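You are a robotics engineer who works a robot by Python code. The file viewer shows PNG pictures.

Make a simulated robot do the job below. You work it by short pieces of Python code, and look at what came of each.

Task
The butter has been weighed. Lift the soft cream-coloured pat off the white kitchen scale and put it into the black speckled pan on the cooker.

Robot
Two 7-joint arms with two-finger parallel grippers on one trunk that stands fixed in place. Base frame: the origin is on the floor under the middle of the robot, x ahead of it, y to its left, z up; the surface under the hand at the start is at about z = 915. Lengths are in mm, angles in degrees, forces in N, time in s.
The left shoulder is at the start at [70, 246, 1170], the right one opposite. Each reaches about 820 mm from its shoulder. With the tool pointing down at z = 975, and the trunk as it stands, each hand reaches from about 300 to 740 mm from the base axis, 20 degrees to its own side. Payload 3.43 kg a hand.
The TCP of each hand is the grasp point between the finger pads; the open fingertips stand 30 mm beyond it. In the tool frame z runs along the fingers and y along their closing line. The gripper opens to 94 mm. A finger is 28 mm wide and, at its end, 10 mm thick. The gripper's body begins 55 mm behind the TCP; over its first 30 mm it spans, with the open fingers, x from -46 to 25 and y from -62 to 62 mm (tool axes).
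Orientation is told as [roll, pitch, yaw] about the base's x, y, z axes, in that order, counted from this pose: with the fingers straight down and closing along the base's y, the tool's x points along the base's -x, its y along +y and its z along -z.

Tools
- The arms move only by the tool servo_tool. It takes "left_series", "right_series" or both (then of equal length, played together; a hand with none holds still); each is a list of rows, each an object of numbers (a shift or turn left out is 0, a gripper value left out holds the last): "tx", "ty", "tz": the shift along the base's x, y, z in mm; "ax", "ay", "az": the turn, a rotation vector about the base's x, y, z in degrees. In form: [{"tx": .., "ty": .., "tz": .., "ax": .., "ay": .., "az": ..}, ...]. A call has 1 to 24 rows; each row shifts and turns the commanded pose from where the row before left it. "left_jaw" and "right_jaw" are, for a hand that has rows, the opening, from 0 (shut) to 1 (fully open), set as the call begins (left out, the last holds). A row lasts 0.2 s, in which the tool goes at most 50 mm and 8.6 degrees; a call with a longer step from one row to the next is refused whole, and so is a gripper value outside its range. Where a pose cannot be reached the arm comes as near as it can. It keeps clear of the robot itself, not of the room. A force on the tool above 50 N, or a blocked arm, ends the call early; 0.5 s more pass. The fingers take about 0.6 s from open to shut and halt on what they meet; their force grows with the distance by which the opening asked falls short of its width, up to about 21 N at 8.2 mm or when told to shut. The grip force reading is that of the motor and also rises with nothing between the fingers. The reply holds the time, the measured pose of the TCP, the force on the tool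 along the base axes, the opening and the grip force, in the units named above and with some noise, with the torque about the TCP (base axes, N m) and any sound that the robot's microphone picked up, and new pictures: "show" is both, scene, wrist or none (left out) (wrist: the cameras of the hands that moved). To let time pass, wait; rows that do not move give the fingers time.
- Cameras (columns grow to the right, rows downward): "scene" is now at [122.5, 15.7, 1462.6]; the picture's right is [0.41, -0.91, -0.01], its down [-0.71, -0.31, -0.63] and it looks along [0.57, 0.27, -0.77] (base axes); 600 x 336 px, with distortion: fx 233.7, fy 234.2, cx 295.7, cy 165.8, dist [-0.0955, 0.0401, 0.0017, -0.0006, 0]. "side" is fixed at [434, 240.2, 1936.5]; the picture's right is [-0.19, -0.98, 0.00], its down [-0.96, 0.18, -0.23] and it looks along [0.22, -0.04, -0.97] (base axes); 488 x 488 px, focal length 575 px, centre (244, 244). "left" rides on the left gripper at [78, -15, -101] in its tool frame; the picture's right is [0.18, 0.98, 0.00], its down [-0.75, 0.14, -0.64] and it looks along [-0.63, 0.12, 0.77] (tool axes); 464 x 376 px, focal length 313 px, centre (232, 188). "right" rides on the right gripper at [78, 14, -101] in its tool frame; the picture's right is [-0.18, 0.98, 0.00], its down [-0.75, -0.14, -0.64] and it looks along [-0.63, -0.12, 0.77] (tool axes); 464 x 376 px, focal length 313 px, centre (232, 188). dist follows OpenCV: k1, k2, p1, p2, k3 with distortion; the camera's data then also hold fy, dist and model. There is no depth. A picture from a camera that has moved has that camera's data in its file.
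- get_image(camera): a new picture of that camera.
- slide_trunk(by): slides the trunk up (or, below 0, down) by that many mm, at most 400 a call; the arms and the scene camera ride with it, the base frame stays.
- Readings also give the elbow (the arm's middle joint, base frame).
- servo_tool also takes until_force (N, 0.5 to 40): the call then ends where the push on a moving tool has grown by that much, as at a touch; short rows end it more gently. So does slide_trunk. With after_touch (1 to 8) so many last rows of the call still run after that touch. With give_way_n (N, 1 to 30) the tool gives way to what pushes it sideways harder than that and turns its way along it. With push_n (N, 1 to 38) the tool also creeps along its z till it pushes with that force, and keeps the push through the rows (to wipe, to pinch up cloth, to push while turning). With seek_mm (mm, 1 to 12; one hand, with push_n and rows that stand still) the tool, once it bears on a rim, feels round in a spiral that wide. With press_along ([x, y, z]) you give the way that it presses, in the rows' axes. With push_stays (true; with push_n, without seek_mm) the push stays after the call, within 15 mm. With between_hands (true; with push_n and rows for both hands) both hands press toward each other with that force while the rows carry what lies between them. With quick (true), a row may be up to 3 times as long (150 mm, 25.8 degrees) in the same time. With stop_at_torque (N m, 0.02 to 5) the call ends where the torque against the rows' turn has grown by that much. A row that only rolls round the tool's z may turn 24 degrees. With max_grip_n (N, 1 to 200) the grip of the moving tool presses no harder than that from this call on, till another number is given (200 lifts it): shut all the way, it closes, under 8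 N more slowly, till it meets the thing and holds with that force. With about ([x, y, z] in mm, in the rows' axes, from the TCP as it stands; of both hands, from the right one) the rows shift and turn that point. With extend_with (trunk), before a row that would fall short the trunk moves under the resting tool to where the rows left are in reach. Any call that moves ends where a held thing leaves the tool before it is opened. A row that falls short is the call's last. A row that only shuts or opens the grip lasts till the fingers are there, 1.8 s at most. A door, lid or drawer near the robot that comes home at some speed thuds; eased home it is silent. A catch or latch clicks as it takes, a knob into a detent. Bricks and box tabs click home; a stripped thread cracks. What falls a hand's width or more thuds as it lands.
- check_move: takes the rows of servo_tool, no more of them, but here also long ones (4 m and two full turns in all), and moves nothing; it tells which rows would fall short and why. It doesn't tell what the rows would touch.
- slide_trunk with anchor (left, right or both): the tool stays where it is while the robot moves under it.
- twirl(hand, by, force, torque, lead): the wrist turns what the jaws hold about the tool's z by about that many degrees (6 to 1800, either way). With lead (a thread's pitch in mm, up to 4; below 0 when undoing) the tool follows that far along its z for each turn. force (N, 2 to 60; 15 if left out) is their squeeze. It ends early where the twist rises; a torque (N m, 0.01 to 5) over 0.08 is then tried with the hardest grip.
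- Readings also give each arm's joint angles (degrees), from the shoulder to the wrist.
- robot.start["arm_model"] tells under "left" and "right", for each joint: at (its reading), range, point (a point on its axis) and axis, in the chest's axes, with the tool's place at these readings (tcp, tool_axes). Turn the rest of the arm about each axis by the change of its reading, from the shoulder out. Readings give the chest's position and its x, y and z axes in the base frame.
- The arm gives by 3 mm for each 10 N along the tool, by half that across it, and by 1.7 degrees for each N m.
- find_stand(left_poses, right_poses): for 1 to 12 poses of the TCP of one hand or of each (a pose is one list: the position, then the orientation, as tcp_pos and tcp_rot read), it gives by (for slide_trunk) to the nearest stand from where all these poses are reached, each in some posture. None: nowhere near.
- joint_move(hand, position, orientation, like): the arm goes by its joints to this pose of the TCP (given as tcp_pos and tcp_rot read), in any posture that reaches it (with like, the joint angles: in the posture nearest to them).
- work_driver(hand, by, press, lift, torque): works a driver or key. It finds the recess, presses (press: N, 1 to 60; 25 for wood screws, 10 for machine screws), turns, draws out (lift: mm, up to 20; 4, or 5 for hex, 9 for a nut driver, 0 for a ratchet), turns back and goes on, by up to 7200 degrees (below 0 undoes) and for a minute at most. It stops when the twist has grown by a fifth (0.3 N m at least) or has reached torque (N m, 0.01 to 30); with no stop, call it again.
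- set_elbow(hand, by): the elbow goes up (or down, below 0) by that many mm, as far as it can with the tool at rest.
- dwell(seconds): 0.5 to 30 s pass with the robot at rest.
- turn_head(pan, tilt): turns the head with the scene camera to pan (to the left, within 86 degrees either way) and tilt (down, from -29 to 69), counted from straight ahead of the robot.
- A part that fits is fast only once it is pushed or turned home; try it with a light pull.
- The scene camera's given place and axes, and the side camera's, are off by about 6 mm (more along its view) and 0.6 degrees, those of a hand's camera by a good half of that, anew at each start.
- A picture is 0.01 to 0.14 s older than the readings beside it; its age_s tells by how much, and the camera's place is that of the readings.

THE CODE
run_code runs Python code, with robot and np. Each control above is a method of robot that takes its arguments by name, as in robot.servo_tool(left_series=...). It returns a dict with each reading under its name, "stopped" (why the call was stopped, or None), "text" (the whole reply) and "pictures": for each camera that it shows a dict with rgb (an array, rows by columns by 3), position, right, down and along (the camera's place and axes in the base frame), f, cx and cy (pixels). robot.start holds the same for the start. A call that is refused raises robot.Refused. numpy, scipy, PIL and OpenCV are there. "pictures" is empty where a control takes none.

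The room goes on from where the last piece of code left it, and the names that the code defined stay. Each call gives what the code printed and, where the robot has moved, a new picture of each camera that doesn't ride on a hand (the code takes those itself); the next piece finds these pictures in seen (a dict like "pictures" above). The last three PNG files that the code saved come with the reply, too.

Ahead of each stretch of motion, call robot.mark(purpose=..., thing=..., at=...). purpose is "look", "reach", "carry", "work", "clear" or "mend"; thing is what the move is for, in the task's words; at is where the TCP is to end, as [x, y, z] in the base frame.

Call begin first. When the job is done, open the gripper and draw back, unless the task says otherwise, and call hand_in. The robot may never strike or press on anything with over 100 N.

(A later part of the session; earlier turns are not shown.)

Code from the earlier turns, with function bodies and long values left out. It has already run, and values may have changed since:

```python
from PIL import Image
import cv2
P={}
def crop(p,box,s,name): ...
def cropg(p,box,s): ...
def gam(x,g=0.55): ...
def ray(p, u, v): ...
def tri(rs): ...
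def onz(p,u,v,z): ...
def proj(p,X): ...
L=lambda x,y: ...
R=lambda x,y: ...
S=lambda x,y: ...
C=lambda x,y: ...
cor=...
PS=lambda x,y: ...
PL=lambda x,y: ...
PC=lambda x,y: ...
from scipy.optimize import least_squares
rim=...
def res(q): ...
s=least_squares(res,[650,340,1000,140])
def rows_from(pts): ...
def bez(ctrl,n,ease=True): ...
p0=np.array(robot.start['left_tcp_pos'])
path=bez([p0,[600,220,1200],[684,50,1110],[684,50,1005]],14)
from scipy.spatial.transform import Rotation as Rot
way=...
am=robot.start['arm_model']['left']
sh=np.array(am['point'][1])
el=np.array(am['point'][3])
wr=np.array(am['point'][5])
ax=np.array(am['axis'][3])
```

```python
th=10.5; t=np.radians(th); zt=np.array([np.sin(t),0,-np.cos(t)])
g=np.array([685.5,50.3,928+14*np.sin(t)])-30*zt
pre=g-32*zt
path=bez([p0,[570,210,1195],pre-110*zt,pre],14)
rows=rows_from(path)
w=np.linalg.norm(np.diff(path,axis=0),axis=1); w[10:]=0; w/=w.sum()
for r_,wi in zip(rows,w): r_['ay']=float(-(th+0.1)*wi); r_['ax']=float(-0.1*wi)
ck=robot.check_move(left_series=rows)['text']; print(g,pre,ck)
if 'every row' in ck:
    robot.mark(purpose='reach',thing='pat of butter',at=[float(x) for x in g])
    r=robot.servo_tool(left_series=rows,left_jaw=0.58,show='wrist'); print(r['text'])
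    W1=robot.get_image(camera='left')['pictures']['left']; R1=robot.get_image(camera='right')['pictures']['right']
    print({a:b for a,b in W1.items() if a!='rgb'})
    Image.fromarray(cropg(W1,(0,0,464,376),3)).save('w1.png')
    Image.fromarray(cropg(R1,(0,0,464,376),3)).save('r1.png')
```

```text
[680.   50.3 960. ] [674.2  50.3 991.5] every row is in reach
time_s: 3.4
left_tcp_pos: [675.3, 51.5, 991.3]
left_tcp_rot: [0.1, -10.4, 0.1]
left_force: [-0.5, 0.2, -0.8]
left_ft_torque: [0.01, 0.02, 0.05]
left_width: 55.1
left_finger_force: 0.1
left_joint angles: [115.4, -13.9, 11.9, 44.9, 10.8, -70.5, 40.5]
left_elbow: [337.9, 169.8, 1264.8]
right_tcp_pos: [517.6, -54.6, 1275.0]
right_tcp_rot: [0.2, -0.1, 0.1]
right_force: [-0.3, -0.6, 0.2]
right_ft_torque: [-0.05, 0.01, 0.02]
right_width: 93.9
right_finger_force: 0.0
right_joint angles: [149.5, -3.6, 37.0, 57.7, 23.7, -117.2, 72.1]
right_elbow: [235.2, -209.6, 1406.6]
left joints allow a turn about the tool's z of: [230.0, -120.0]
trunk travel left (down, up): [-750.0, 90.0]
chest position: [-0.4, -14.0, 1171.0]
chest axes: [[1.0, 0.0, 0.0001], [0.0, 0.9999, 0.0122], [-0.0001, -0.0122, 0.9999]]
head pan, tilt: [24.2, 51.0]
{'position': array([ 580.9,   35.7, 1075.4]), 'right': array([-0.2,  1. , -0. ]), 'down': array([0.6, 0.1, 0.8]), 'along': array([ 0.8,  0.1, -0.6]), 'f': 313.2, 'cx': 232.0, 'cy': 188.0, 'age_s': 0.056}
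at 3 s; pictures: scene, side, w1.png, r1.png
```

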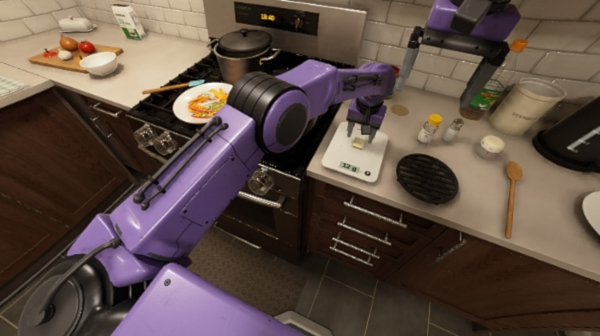

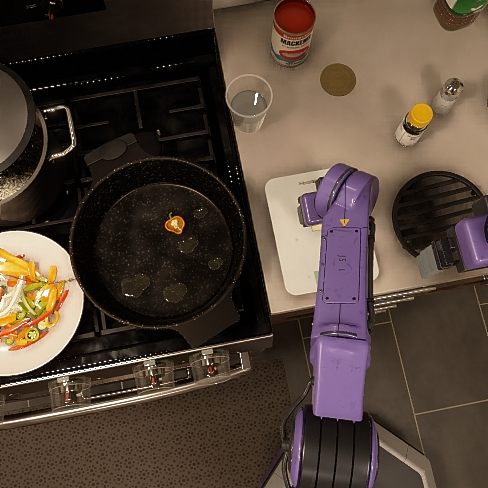

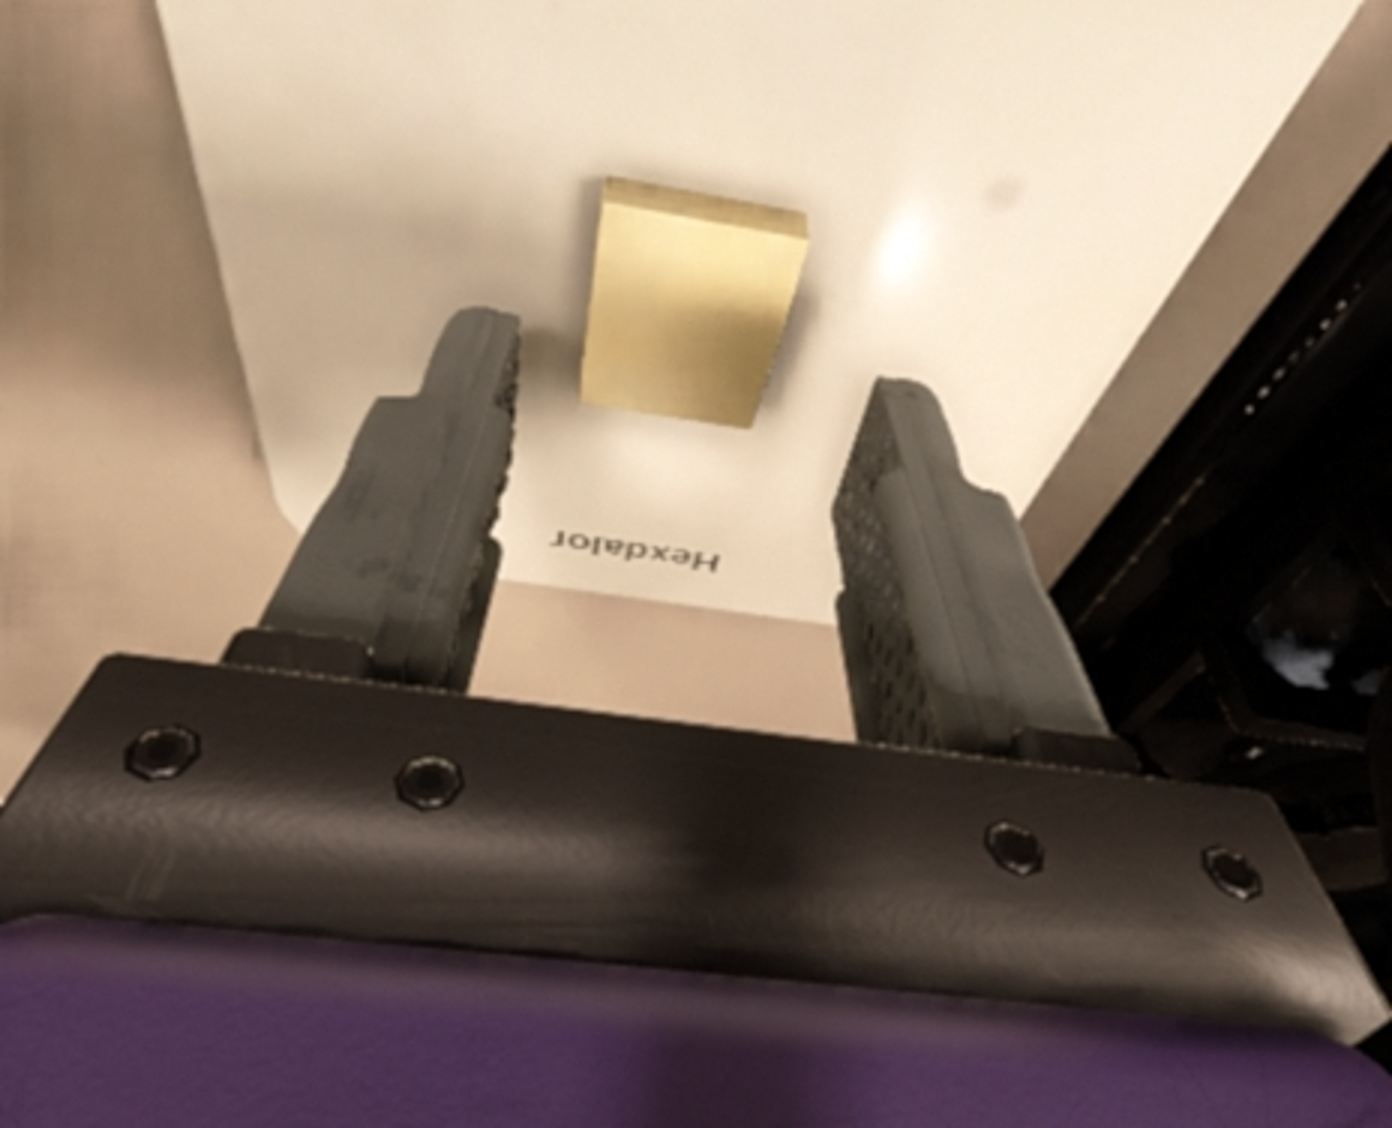

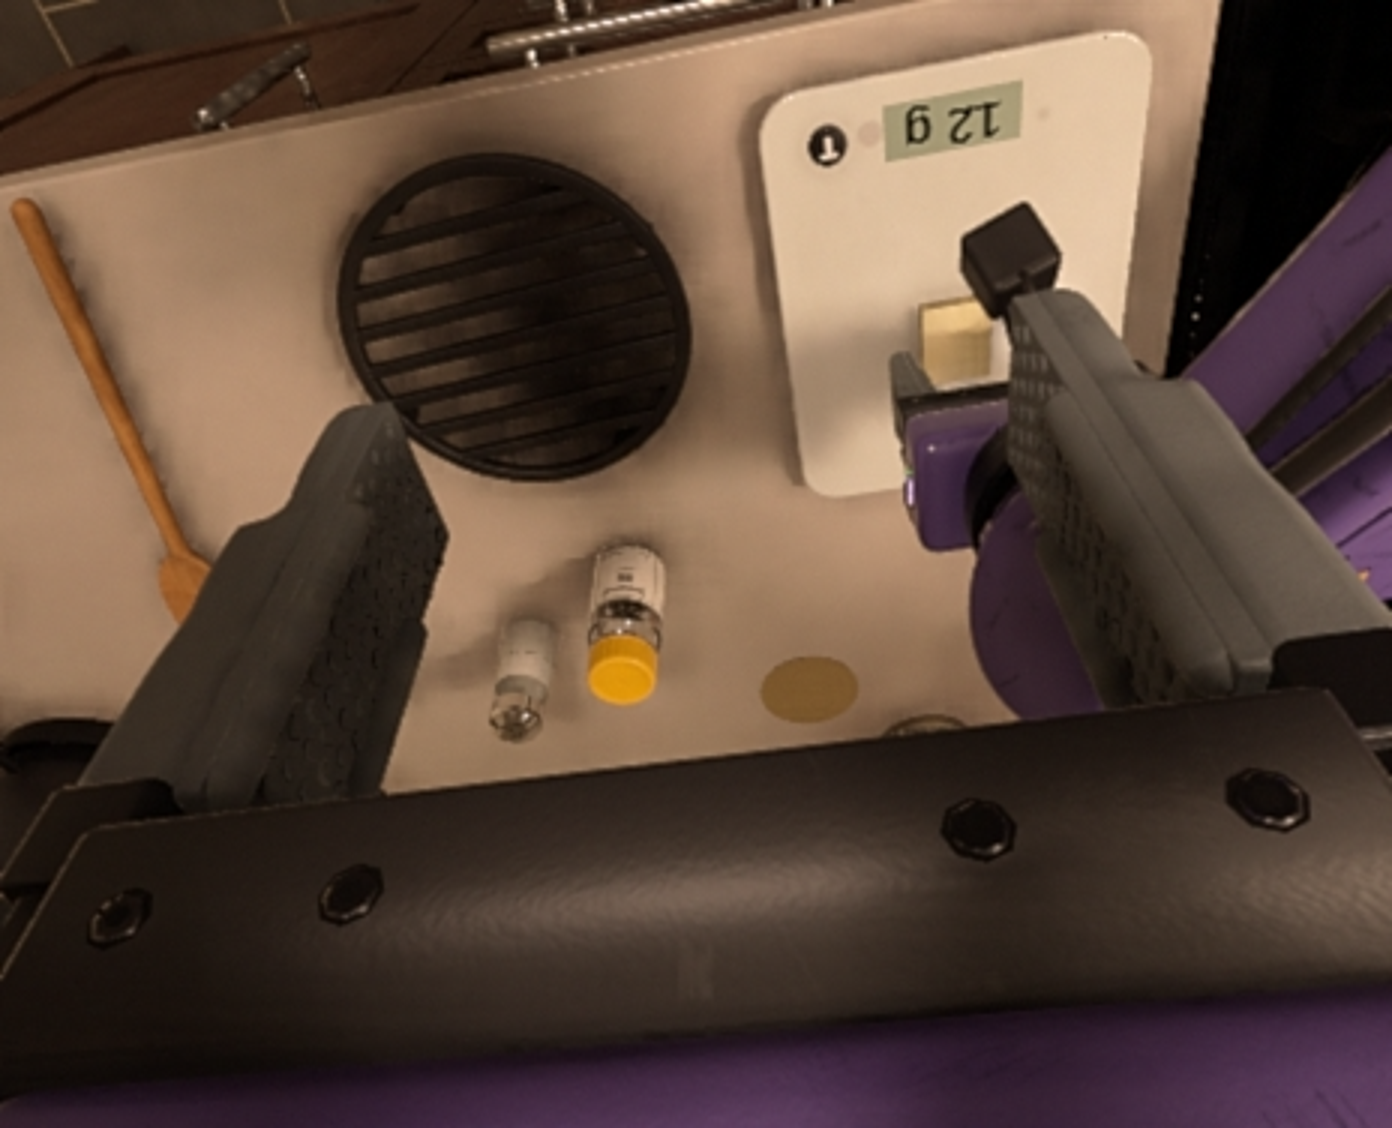

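```python
w1={'near right':(603,201),'near left':(808,239),'far left':(751,429),'far right':(581,402)}
XX=[]
for k,(l,r_,s,c) in cor.items():
    a=ray(W1,w1[k][0]/3,w1[k][1]/3)
    X=tri([a,ray(P['left'],*l)]);XX.append(X[0])
    print(k,X,tri([a,ray(P['left'],*l),ray(P['right'],*r_)]),onz(W1,w1[k][0]/3,w1[k][1]/3,935))
print(np.mean(XX,0))
print('bot',tri([ray(W1,607/3,177/3),ray(P['left'],*L(122,120))]),tri([ray(W1,806/3,213/3),ray(P['left'],*L(412,163))]))
def toolR(rot): return Rot.from_euler('xyz',rot,degrees=True).as_matrix()@np.diag([-1,1,-1])
Rt=toolR(r['left_tcp_rot']);tp=np.array(r['left_tcp_pos'])
for x in (14,-14):
  for y in (-27.5,27.5):
    X=tp+Rt@np.array([x,y,30]);print(x,y,X,proj(W1,X)*3)
Rt0=toolR(robot.start['left_tcp_rot'])
for x in (14,-14):
  for y in (-46.9,46.9):
    X=p0+Rt0@np.array([x,y,30]);print(x,y,X,(proj(P['left'],X)-[0,60])*4)
S1=seen['scene']
Image.fromarray(gam(cropg(S1,(325,95,405,175),12),0.8)).save('s1.png')
for x in (14,-14):
  for y in (-27.5,27.5):
    X=tp+Rt@np.array([x,y,30]);print(x,y,(proj(S1,X)-[325,95])*12, proj(R1,X)*3)
```

```text
near right (array([664.1,  31. , 931.4]), [0.5, 0.5]) (array([663.1,  32.1, 933.7]), [1.3, 0.3, 1.1]) [661.5  31.1 935. ]
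near left (array([663.6,  65.6, 932.2]), [0.6, 0.6]) (array([663.3,  66.3, 933.5]), [1.4, 0.2, 1.3]) [661.3  64.9 935. ]
far left (array([705.7,  65.7, 933. ]), [0.2, 0.2]) (array([705.2,  66.3, 934.1]), [0.9, 0.1, 1.0]) [703.7  65.3 935. ]
far right (array([705.4,  31.5, 933.1]), [0.2, 0.2]) (array([705. ,  32.4, 934.8]), [1.1, 0.8, 1.7]) [704.   31.5 935. ]
[684.7  48.4 932.4]
bot (array([663.6,  30.9, 924.6]), [0.5, 0.5]) (array([663. ,  65.5, 924.6]), [0.5, 0.5])
14 -27.5 [667.   24.  959.2] [535.6 312. ]
14 27.5 [666.9  79.  959.3] [893.5 374.5]
-14 -27.5 [694.5  24.1 964.3] [522.4 467.6]
-14 27.5 [694.4  79.1 964.4] [841.9 517. ]
14 -46.9 [ 465.3  288.5 1240.1] [525.9 135.4]
14 46.9 [ 465.3  382.3 1240.3] [1343.9  277.4]
-14 -46.9 [ 493.3  288.5 1240.1] [530.  351.3]
-14 46.9 [ 493.3  382.3 1240.3] [1259.7  463.4]
14 -27.5 [518.4 572.4] [913.1 343.2]
14 27.5 [309.3 510.5] [1029.9  323.6]
-14 -27.5 [546.2 489.2] [917.  397.9]
-14 27.5 [340.3 429.8] [1030.5  379.6]
at 3 s; pictures: s1.png
```

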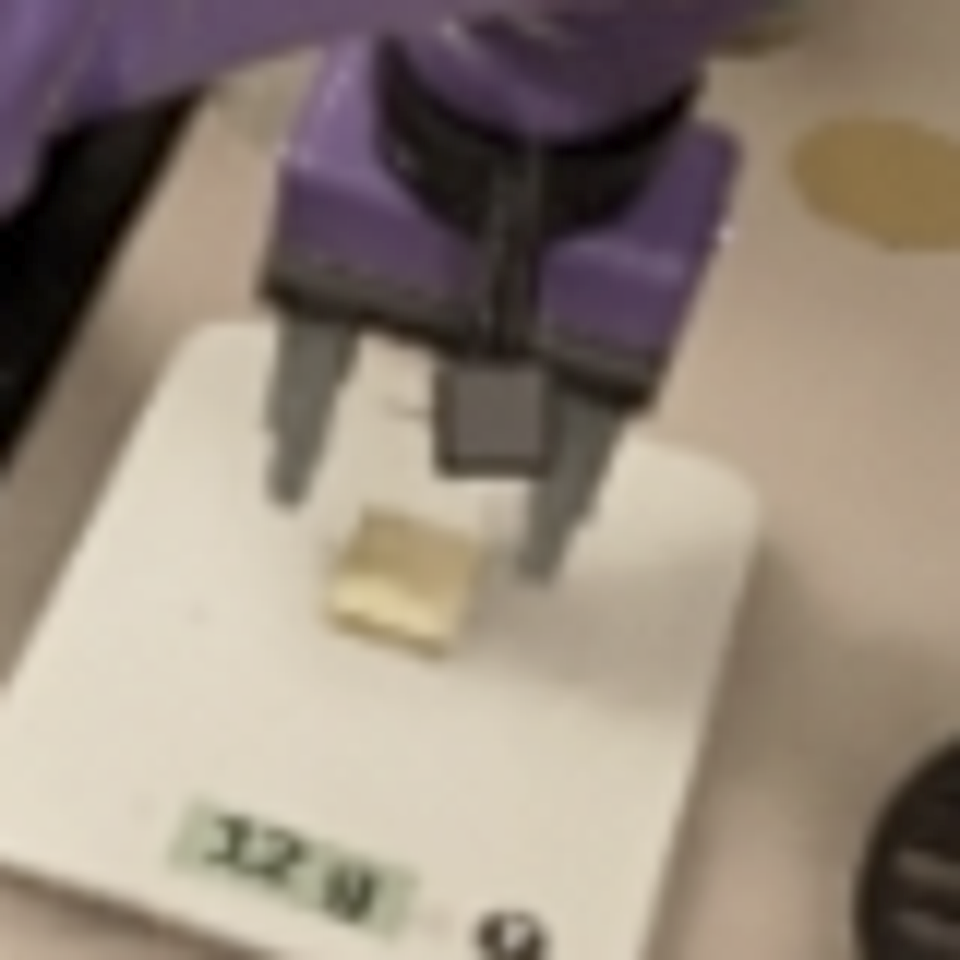

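```python
rows=[dict(tx=5.2*d/29,ty=-0.5*d/29,tz=-d) for d in [4,5,5,5,5,3,2]]+[dict(tz=-0.8) for _ in range(10)]+[dict(tz=1.0)]
print(robot.check_move(left_series=rows)['text'])
robot.mark(purpose='reach',thing='pat of butter',at=[680.5,51,958.5])
r=robot.servo_tool(left_series=rows,until_force=2.0,after_touch=1,show='wrist'); print(r['text'])
W2=robot.get_image(camera='left')['pictures']['left']; R2=robot.get_image(camera='right')['pictures']['right']; S2=robot.get_image(camera='scene')['pictures']['scene']
Image.fromarray(cropg(W2,(0,0,464,376),3)).save('w2.png')
Image.fromarray(cropg(R2,(232,0,464,188),4)).save('r2.png')
Image.fromarray(gam(cropg(S2,(325,95,405,175),12),0.8)).save('s2.png')
```

```text
every row is in reach
time_s: 6.7
left_tcp_pos: [679.0, 52.8, 966.0]
left_tcp_rot: [0.1, -10.4, 0.1]
left_force: [0.6, -0.2, -0.3]
left_ft_torque: [0.01, 0.01, 0.0]
left_width: 55.1
left_finger_force: 0.0
left_joint angles: [111.7, -14.3, 11.0, 42.8, 10.0, -68.6, 39.8]
left_elbow: [340.5, 169.3, 1246.6]
right_tcp_pos: [517.6, -54.9, 1275.0]
right_tcp_rot: [0.2, -0.1, 0.1]
right_force: [0.4, -0.1, 0.5]
right_ft_torque: [0.0, -0.02, -0.03]
right_width: 93.9
right_finger_force: 0.0
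right_joint angles: [149.5, -3.6, 37.0, 57.7, 23.7, -117.2, 72.1]
right_elbow: [235.2, -209.6, 1406.6]
left joints allow a turn about the tool's z of: [230.0, -130.0]
a touch in row 8; it went on from row 18
trunk travel left (down, up): [-750.0, 90.0]
chest position: [-0.4, -14.3, 1171.0]
chest axes: [[1.0, 0.0, 0.0001], [0.0, 0.9999, 0.0124], [-0.0001, -0.0124, 0.9999]]
head pan, tilt: [24.2, 51.0]
at 7 s; pictures: scene, side, w2.png, r2.png, s2.png
```

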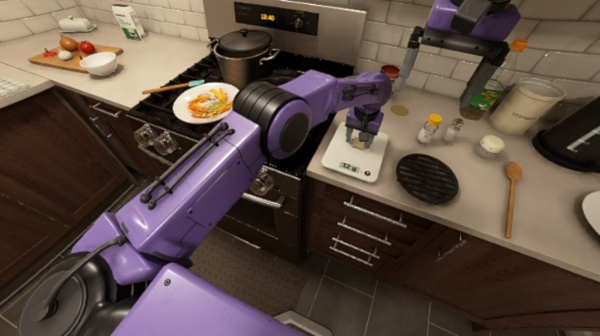

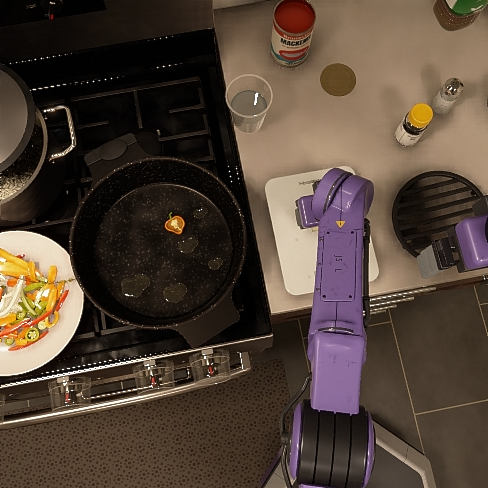

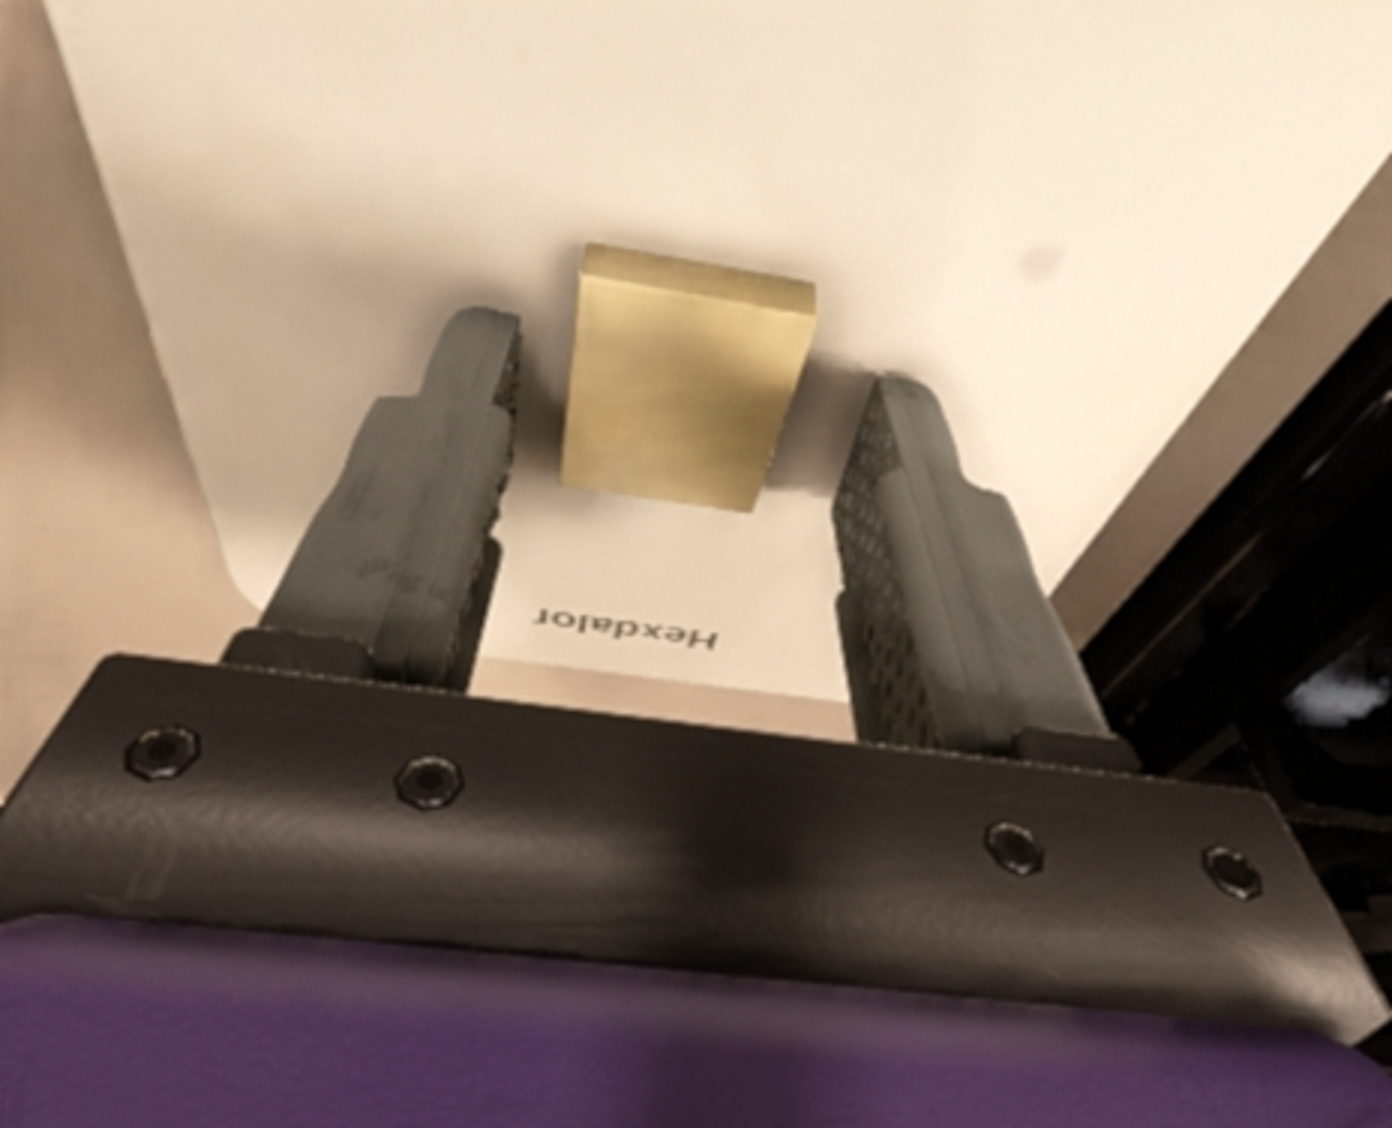

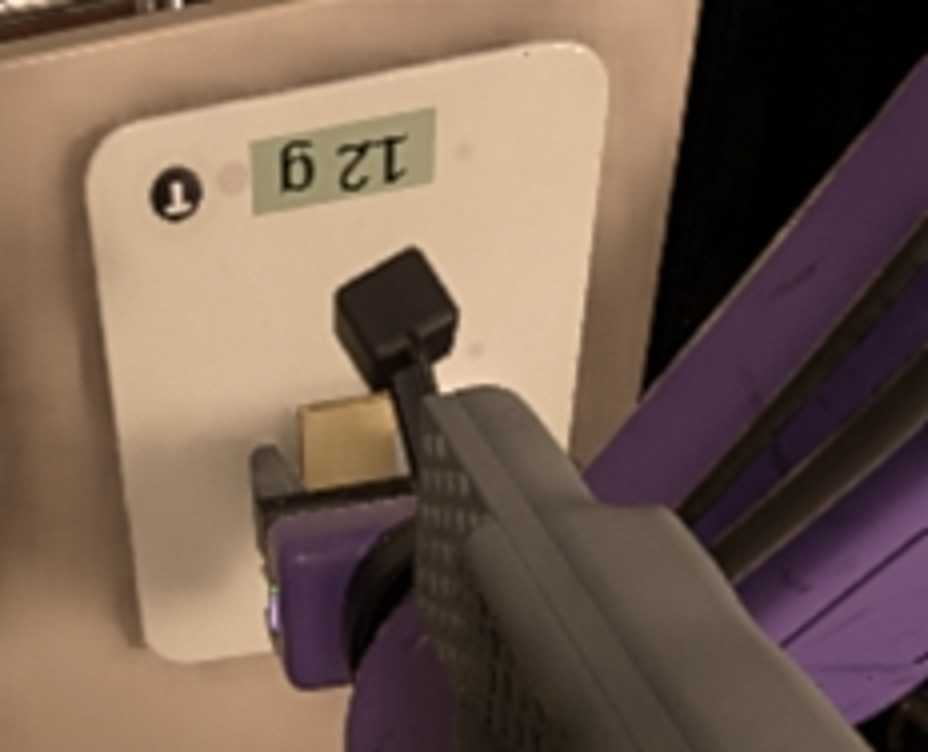

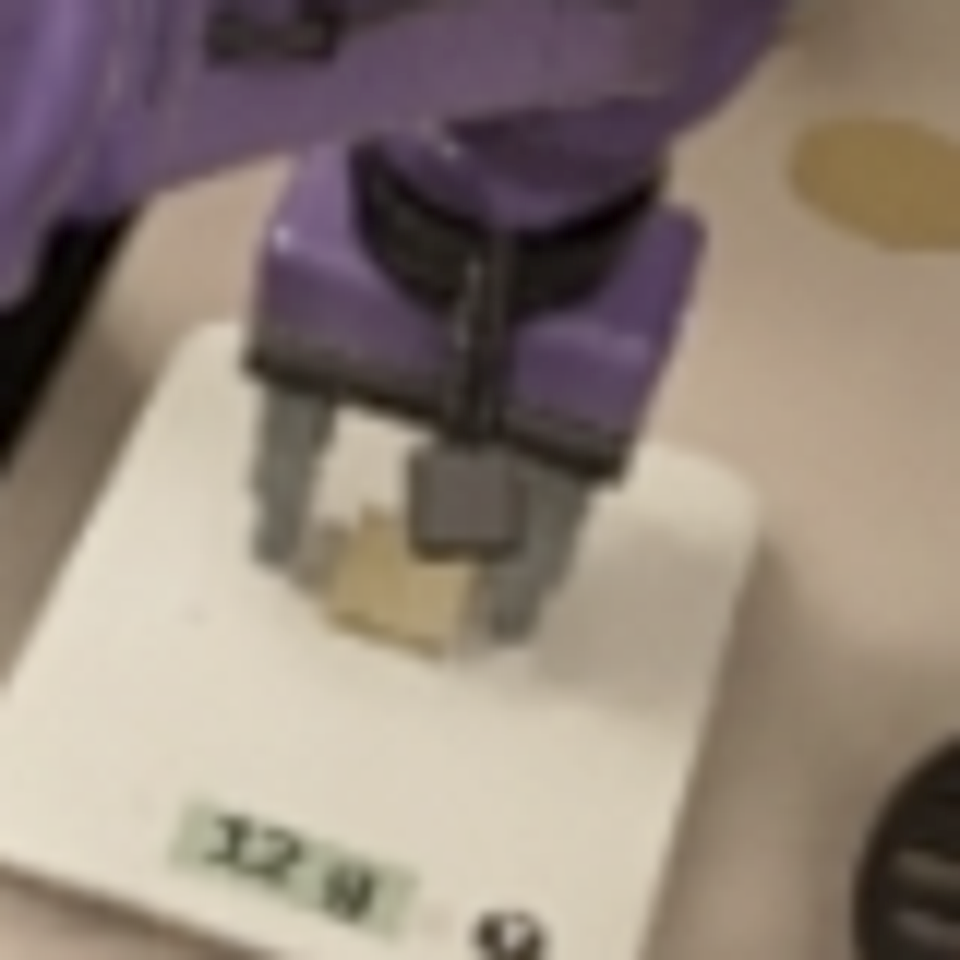

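```python
def avg(c,n=6):
    ps=[robot.get_image(camera=c)['pictures'][c] for _ in range(n)]
    p=dict(ps[0]); p['rgb']=np.mean([q['rgb'] for q in ps],0).round().astype(np.uint8); p['position']=np.mean([q['position'] for q in ps],0); return p
R2=avg('right');S2=avg('scene');W2=avg('left');D2=avg('side')
Image.fromarray(np.hstack([cropg(R2,(285,90,345,135),14),cropg(S2,(335,120,395,165),14)])).save('a.png')
Image.fromarray(np.hstack([cropg(P['right'],(245,205,295,255),12),cropg(P['side'],(313,55,363,105),12),cropg(P['scene'],(375,85,425,135),12)])).save('b.png')
Image.fromarray(cropg(W2,(130,60,340,200),8)).save('c.png')
print(R2['position'],S2['position'],W2['position'])
```

```text
[ 441.8  -41.9 1374.6] [ 122.6   14.7 1462.6] [ 584.    37.5 1050.6]
at 7 s; pictures: a.png, b.png, c.png
```

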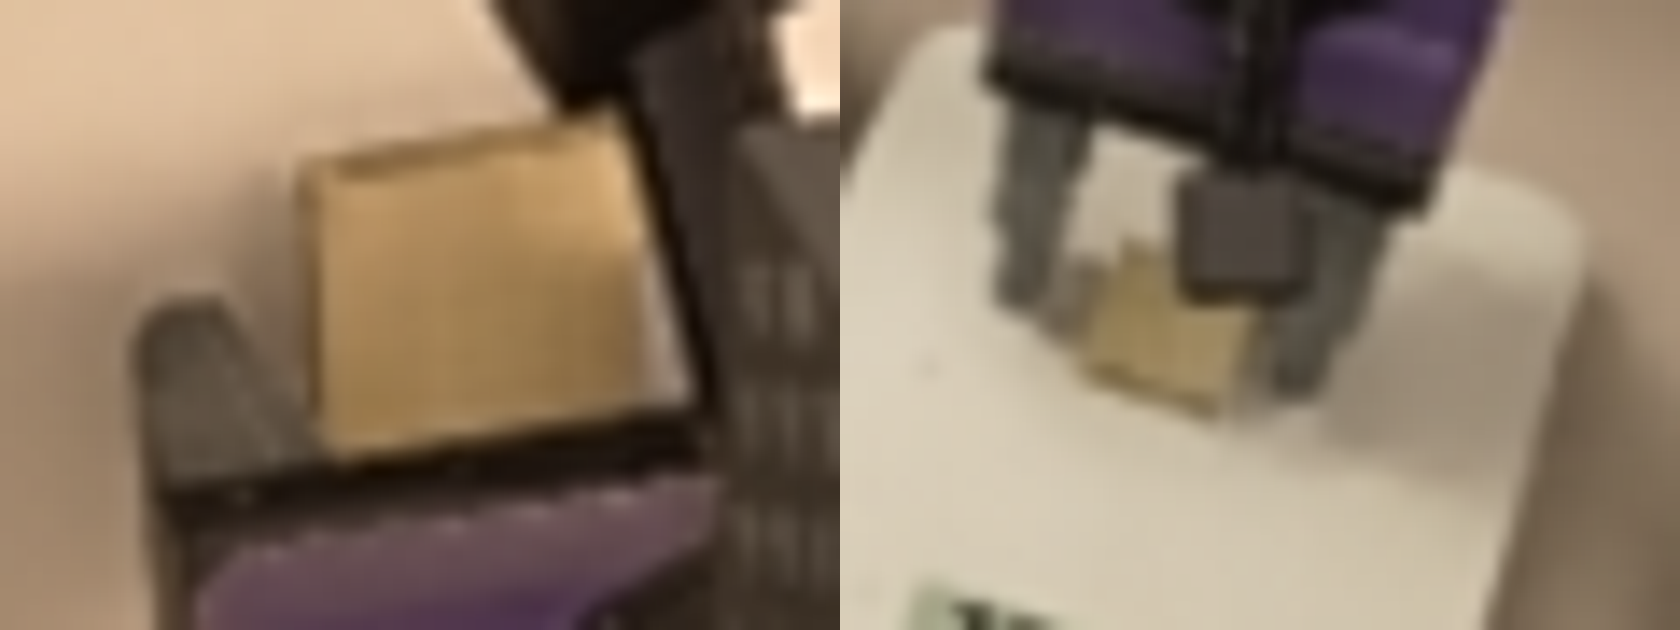

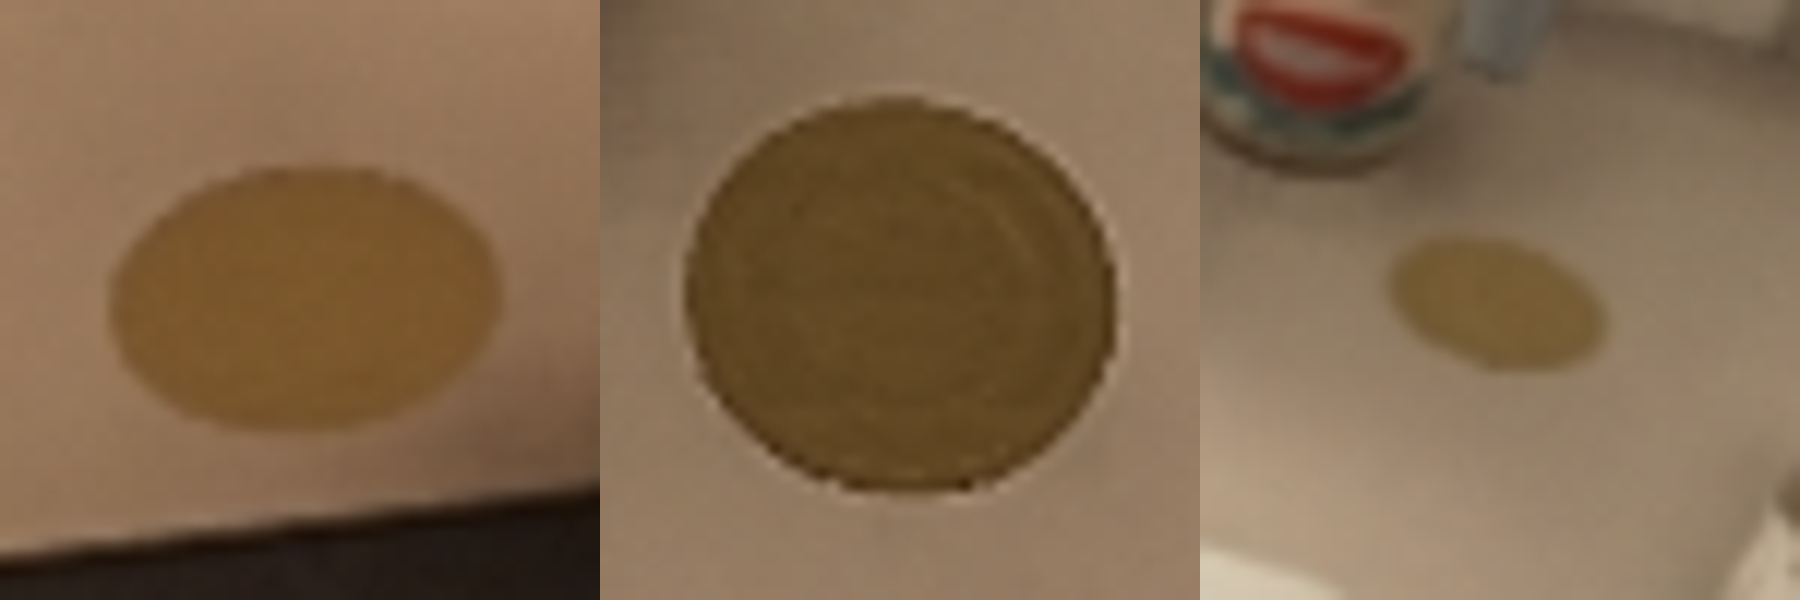

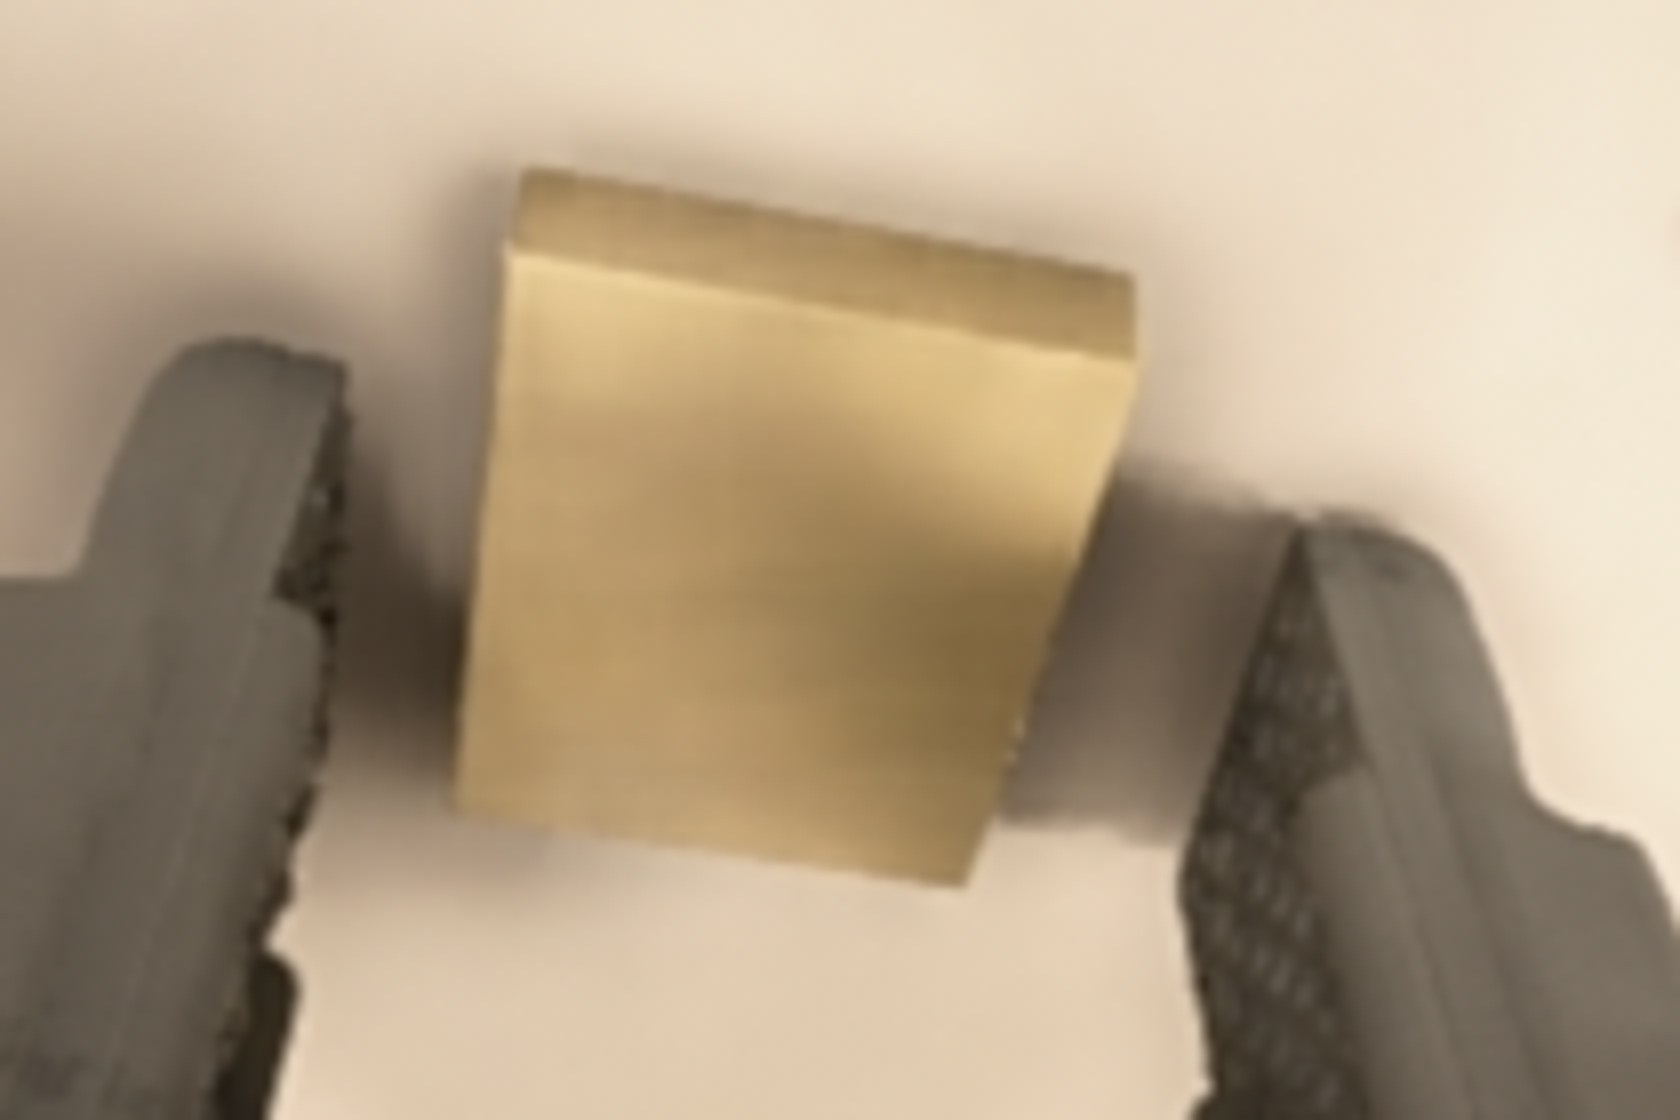

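```python
RA=lambda x,y:ray(R2,285+x/14,90+y/14); WA=lambda x,y:ray(W2,130+x/8,60+y/8); SA=lambda x,y:ray(S2,335+(x-840)/14,120+y/14)
print('pat bottom NR',tri([RA(300,161),WA(526,166)]))
print('pat top NR',tri([RA(319,189),WA(508,249)]))
print('tip',tri([RA(222,296),WA(347,364)]))
print('counter',tri([ray(P['right'],245+306/12,205+299/12),ray(P['side'],313+300/12,55+295/12),ray(P['scene'],375+297/12,85+304/12)]))
```

```text
pat bottom NR (array([662.4,  32.3, 927.5]), [0.9, 0.9])
pat top NR (array([660.9,  32.4, 937.8]), [0.9, 0.9])
tip (array([676.6,  23.2, 928.3]), [0.7, 0.7])
counter (array([962.7, -51. , 901.4]), [3.0, 1.1, 1.9])
at 7 s; pictures: none, as the robot has not moved
```

```python
robot.mark(purpose='reach',thing='pat of butter',at=[679,50.8,966])
r=robot.servo_tool(left_series=[dict(ty=-1.0),dict(ty=-0.9),{'tz':0},{'tz':0},{'tz':0}],left_jaw=0,max_grip_n=2.0,show='wrist'); print(r['text'])
W3=robot.get_image(camera='left')['pictures']['left']
Image.fromarray(cropg(W3,(100,40,380,250),5)).save('w3.png')
```

```text
time_s: 9.2
left_tcp_pos: [679.1, 52.0, 966.6]
left_tcp_rot: [0.1, -10.5, 0.1]
left_force: [0.4, 0.3, 0.0]
left_mean force: [0.14, -0.32, -0.01]
left_ft_torque: [-0.03, 0.03, -0.01]
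left_width: 31.9
left_finger_force: 1.7
left_joint angles: [111.8, -14.4, 11.0, 42.9, 10.0, -68.5, 39.9]
left_elbow: [341.1, 166.7, 1246.8]
right_tcp_pos: [517.6, -54.8, 1274.9]
right_tcp_rot: [0.2, -0.1, 0.1]
right_force: [-0.4, 0.2, -0.8]
right_mean force: [0.1, 0.02, 0.26]
right_ft_torque: [0.01, 0.01, 0.01]
right_width: 93.9
right_finger_force: 0.0
right_joint angles: [149.5, -3.6, 37.0, 57.7, 23.7, -117.2, 72.1]
right_elbow: [235.2, -209.6, 1406.6]
left joints allow a turn about the tool's z of: [230.0, -130.0]
trunk travel left (down, up): [-750.0, 90.0]
chest position: [-0.4, -14.2, 1171.0]
chest axes: [[1.0, 0.0, 0.0], [0.0, 0.9999, 0.0123], [0.0, -0.0123, 0.9999]]
head pan, tilt: [24.2, 51.0]
at 9 s; pictures: scene, side, w3.png
```

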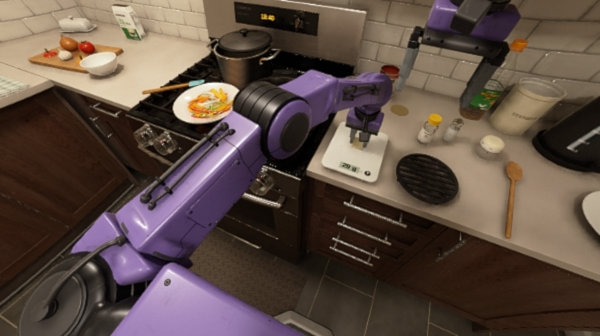

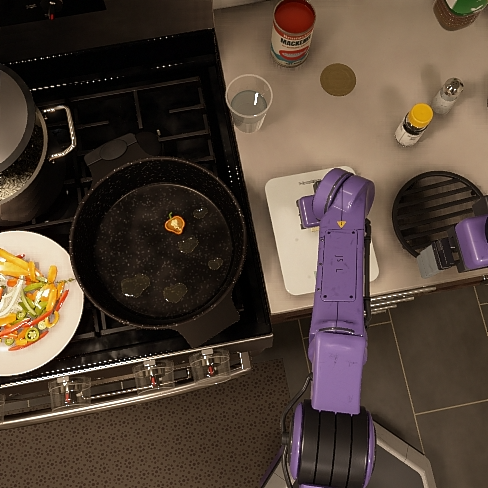

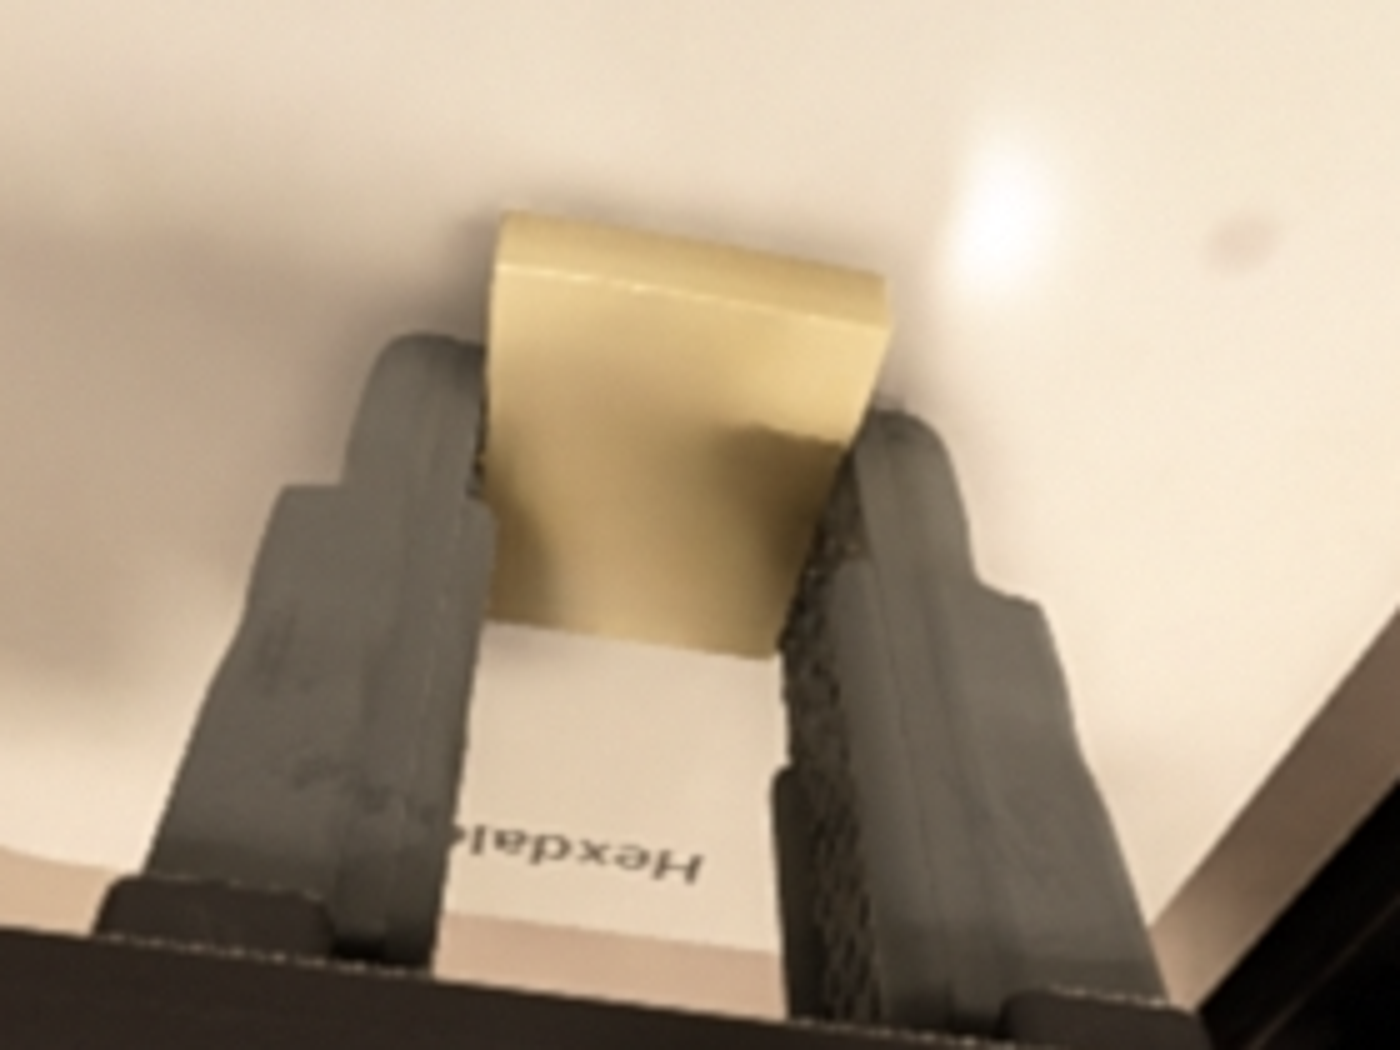

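```python
robot.mark(purpose='carry',thing='pat of butter',at=[668,352,991])
r=robot.servo_tool(left_series=[dict(tz=2),dict(tz=6,tx=-0.5),dict(tz=11,tx=-1.5),dict(tz=11,tx=-2)],show='wrist'); print(r['text'])
W4=robot.get_image(camera='left')['pictures']['left']
Image.fromarray(cropg(W4,(100,40,380,250),5)).save('w4.png')
```

```text
time_s: 10.6
left_tcp_pos: [675.2, 49.5, 995.4]
left_tcp_rot: [0.2, -10.5, 0.1]
left_force: [-0.2, 0.5, 0.0]
left_ft_torque: [-0.03, 0.0, 0.03]
left_width: 31.7
left_finger_force: 1.8
left_joint angles: [116.0, -14.1, 11.9, 45.2, 11.1, -70.6, 40.6]
left_elbow: [335.5, 166.3, 1266.4]
right_tcp_pos: [517.6, -55.0, 1274.9]
right_tcp_rot: [0.2, 0.0, 0.1]
right_force: [0.2, 0.1, 0.0]
right_ft_torque: [-0.01, -0.03, 0.01]
right_width: 93.9
right_finger_force: 0.0
right_joint angles: [149.5, -3.6, 37.0, 57.7, 23.7, -117.2, 72.1]
right_elbow: [235.2, -209.6, 1406.6]
left joints allow a turn about the tool's z of: [230.0, -110.0]
trunk travel left (down, up): [-750.0, 90.0]
chest position: [-0.3, -14.3, 1171.0]
chest axes: [[1.0, 0.0, 0.0], [0.0, 0.9999, 0.0124], [0.0, -0.0124, 0.9999]]
head pan, tilt: [24.2, 51.0]
at 11 s; pictures: scene, side, w4.png
```

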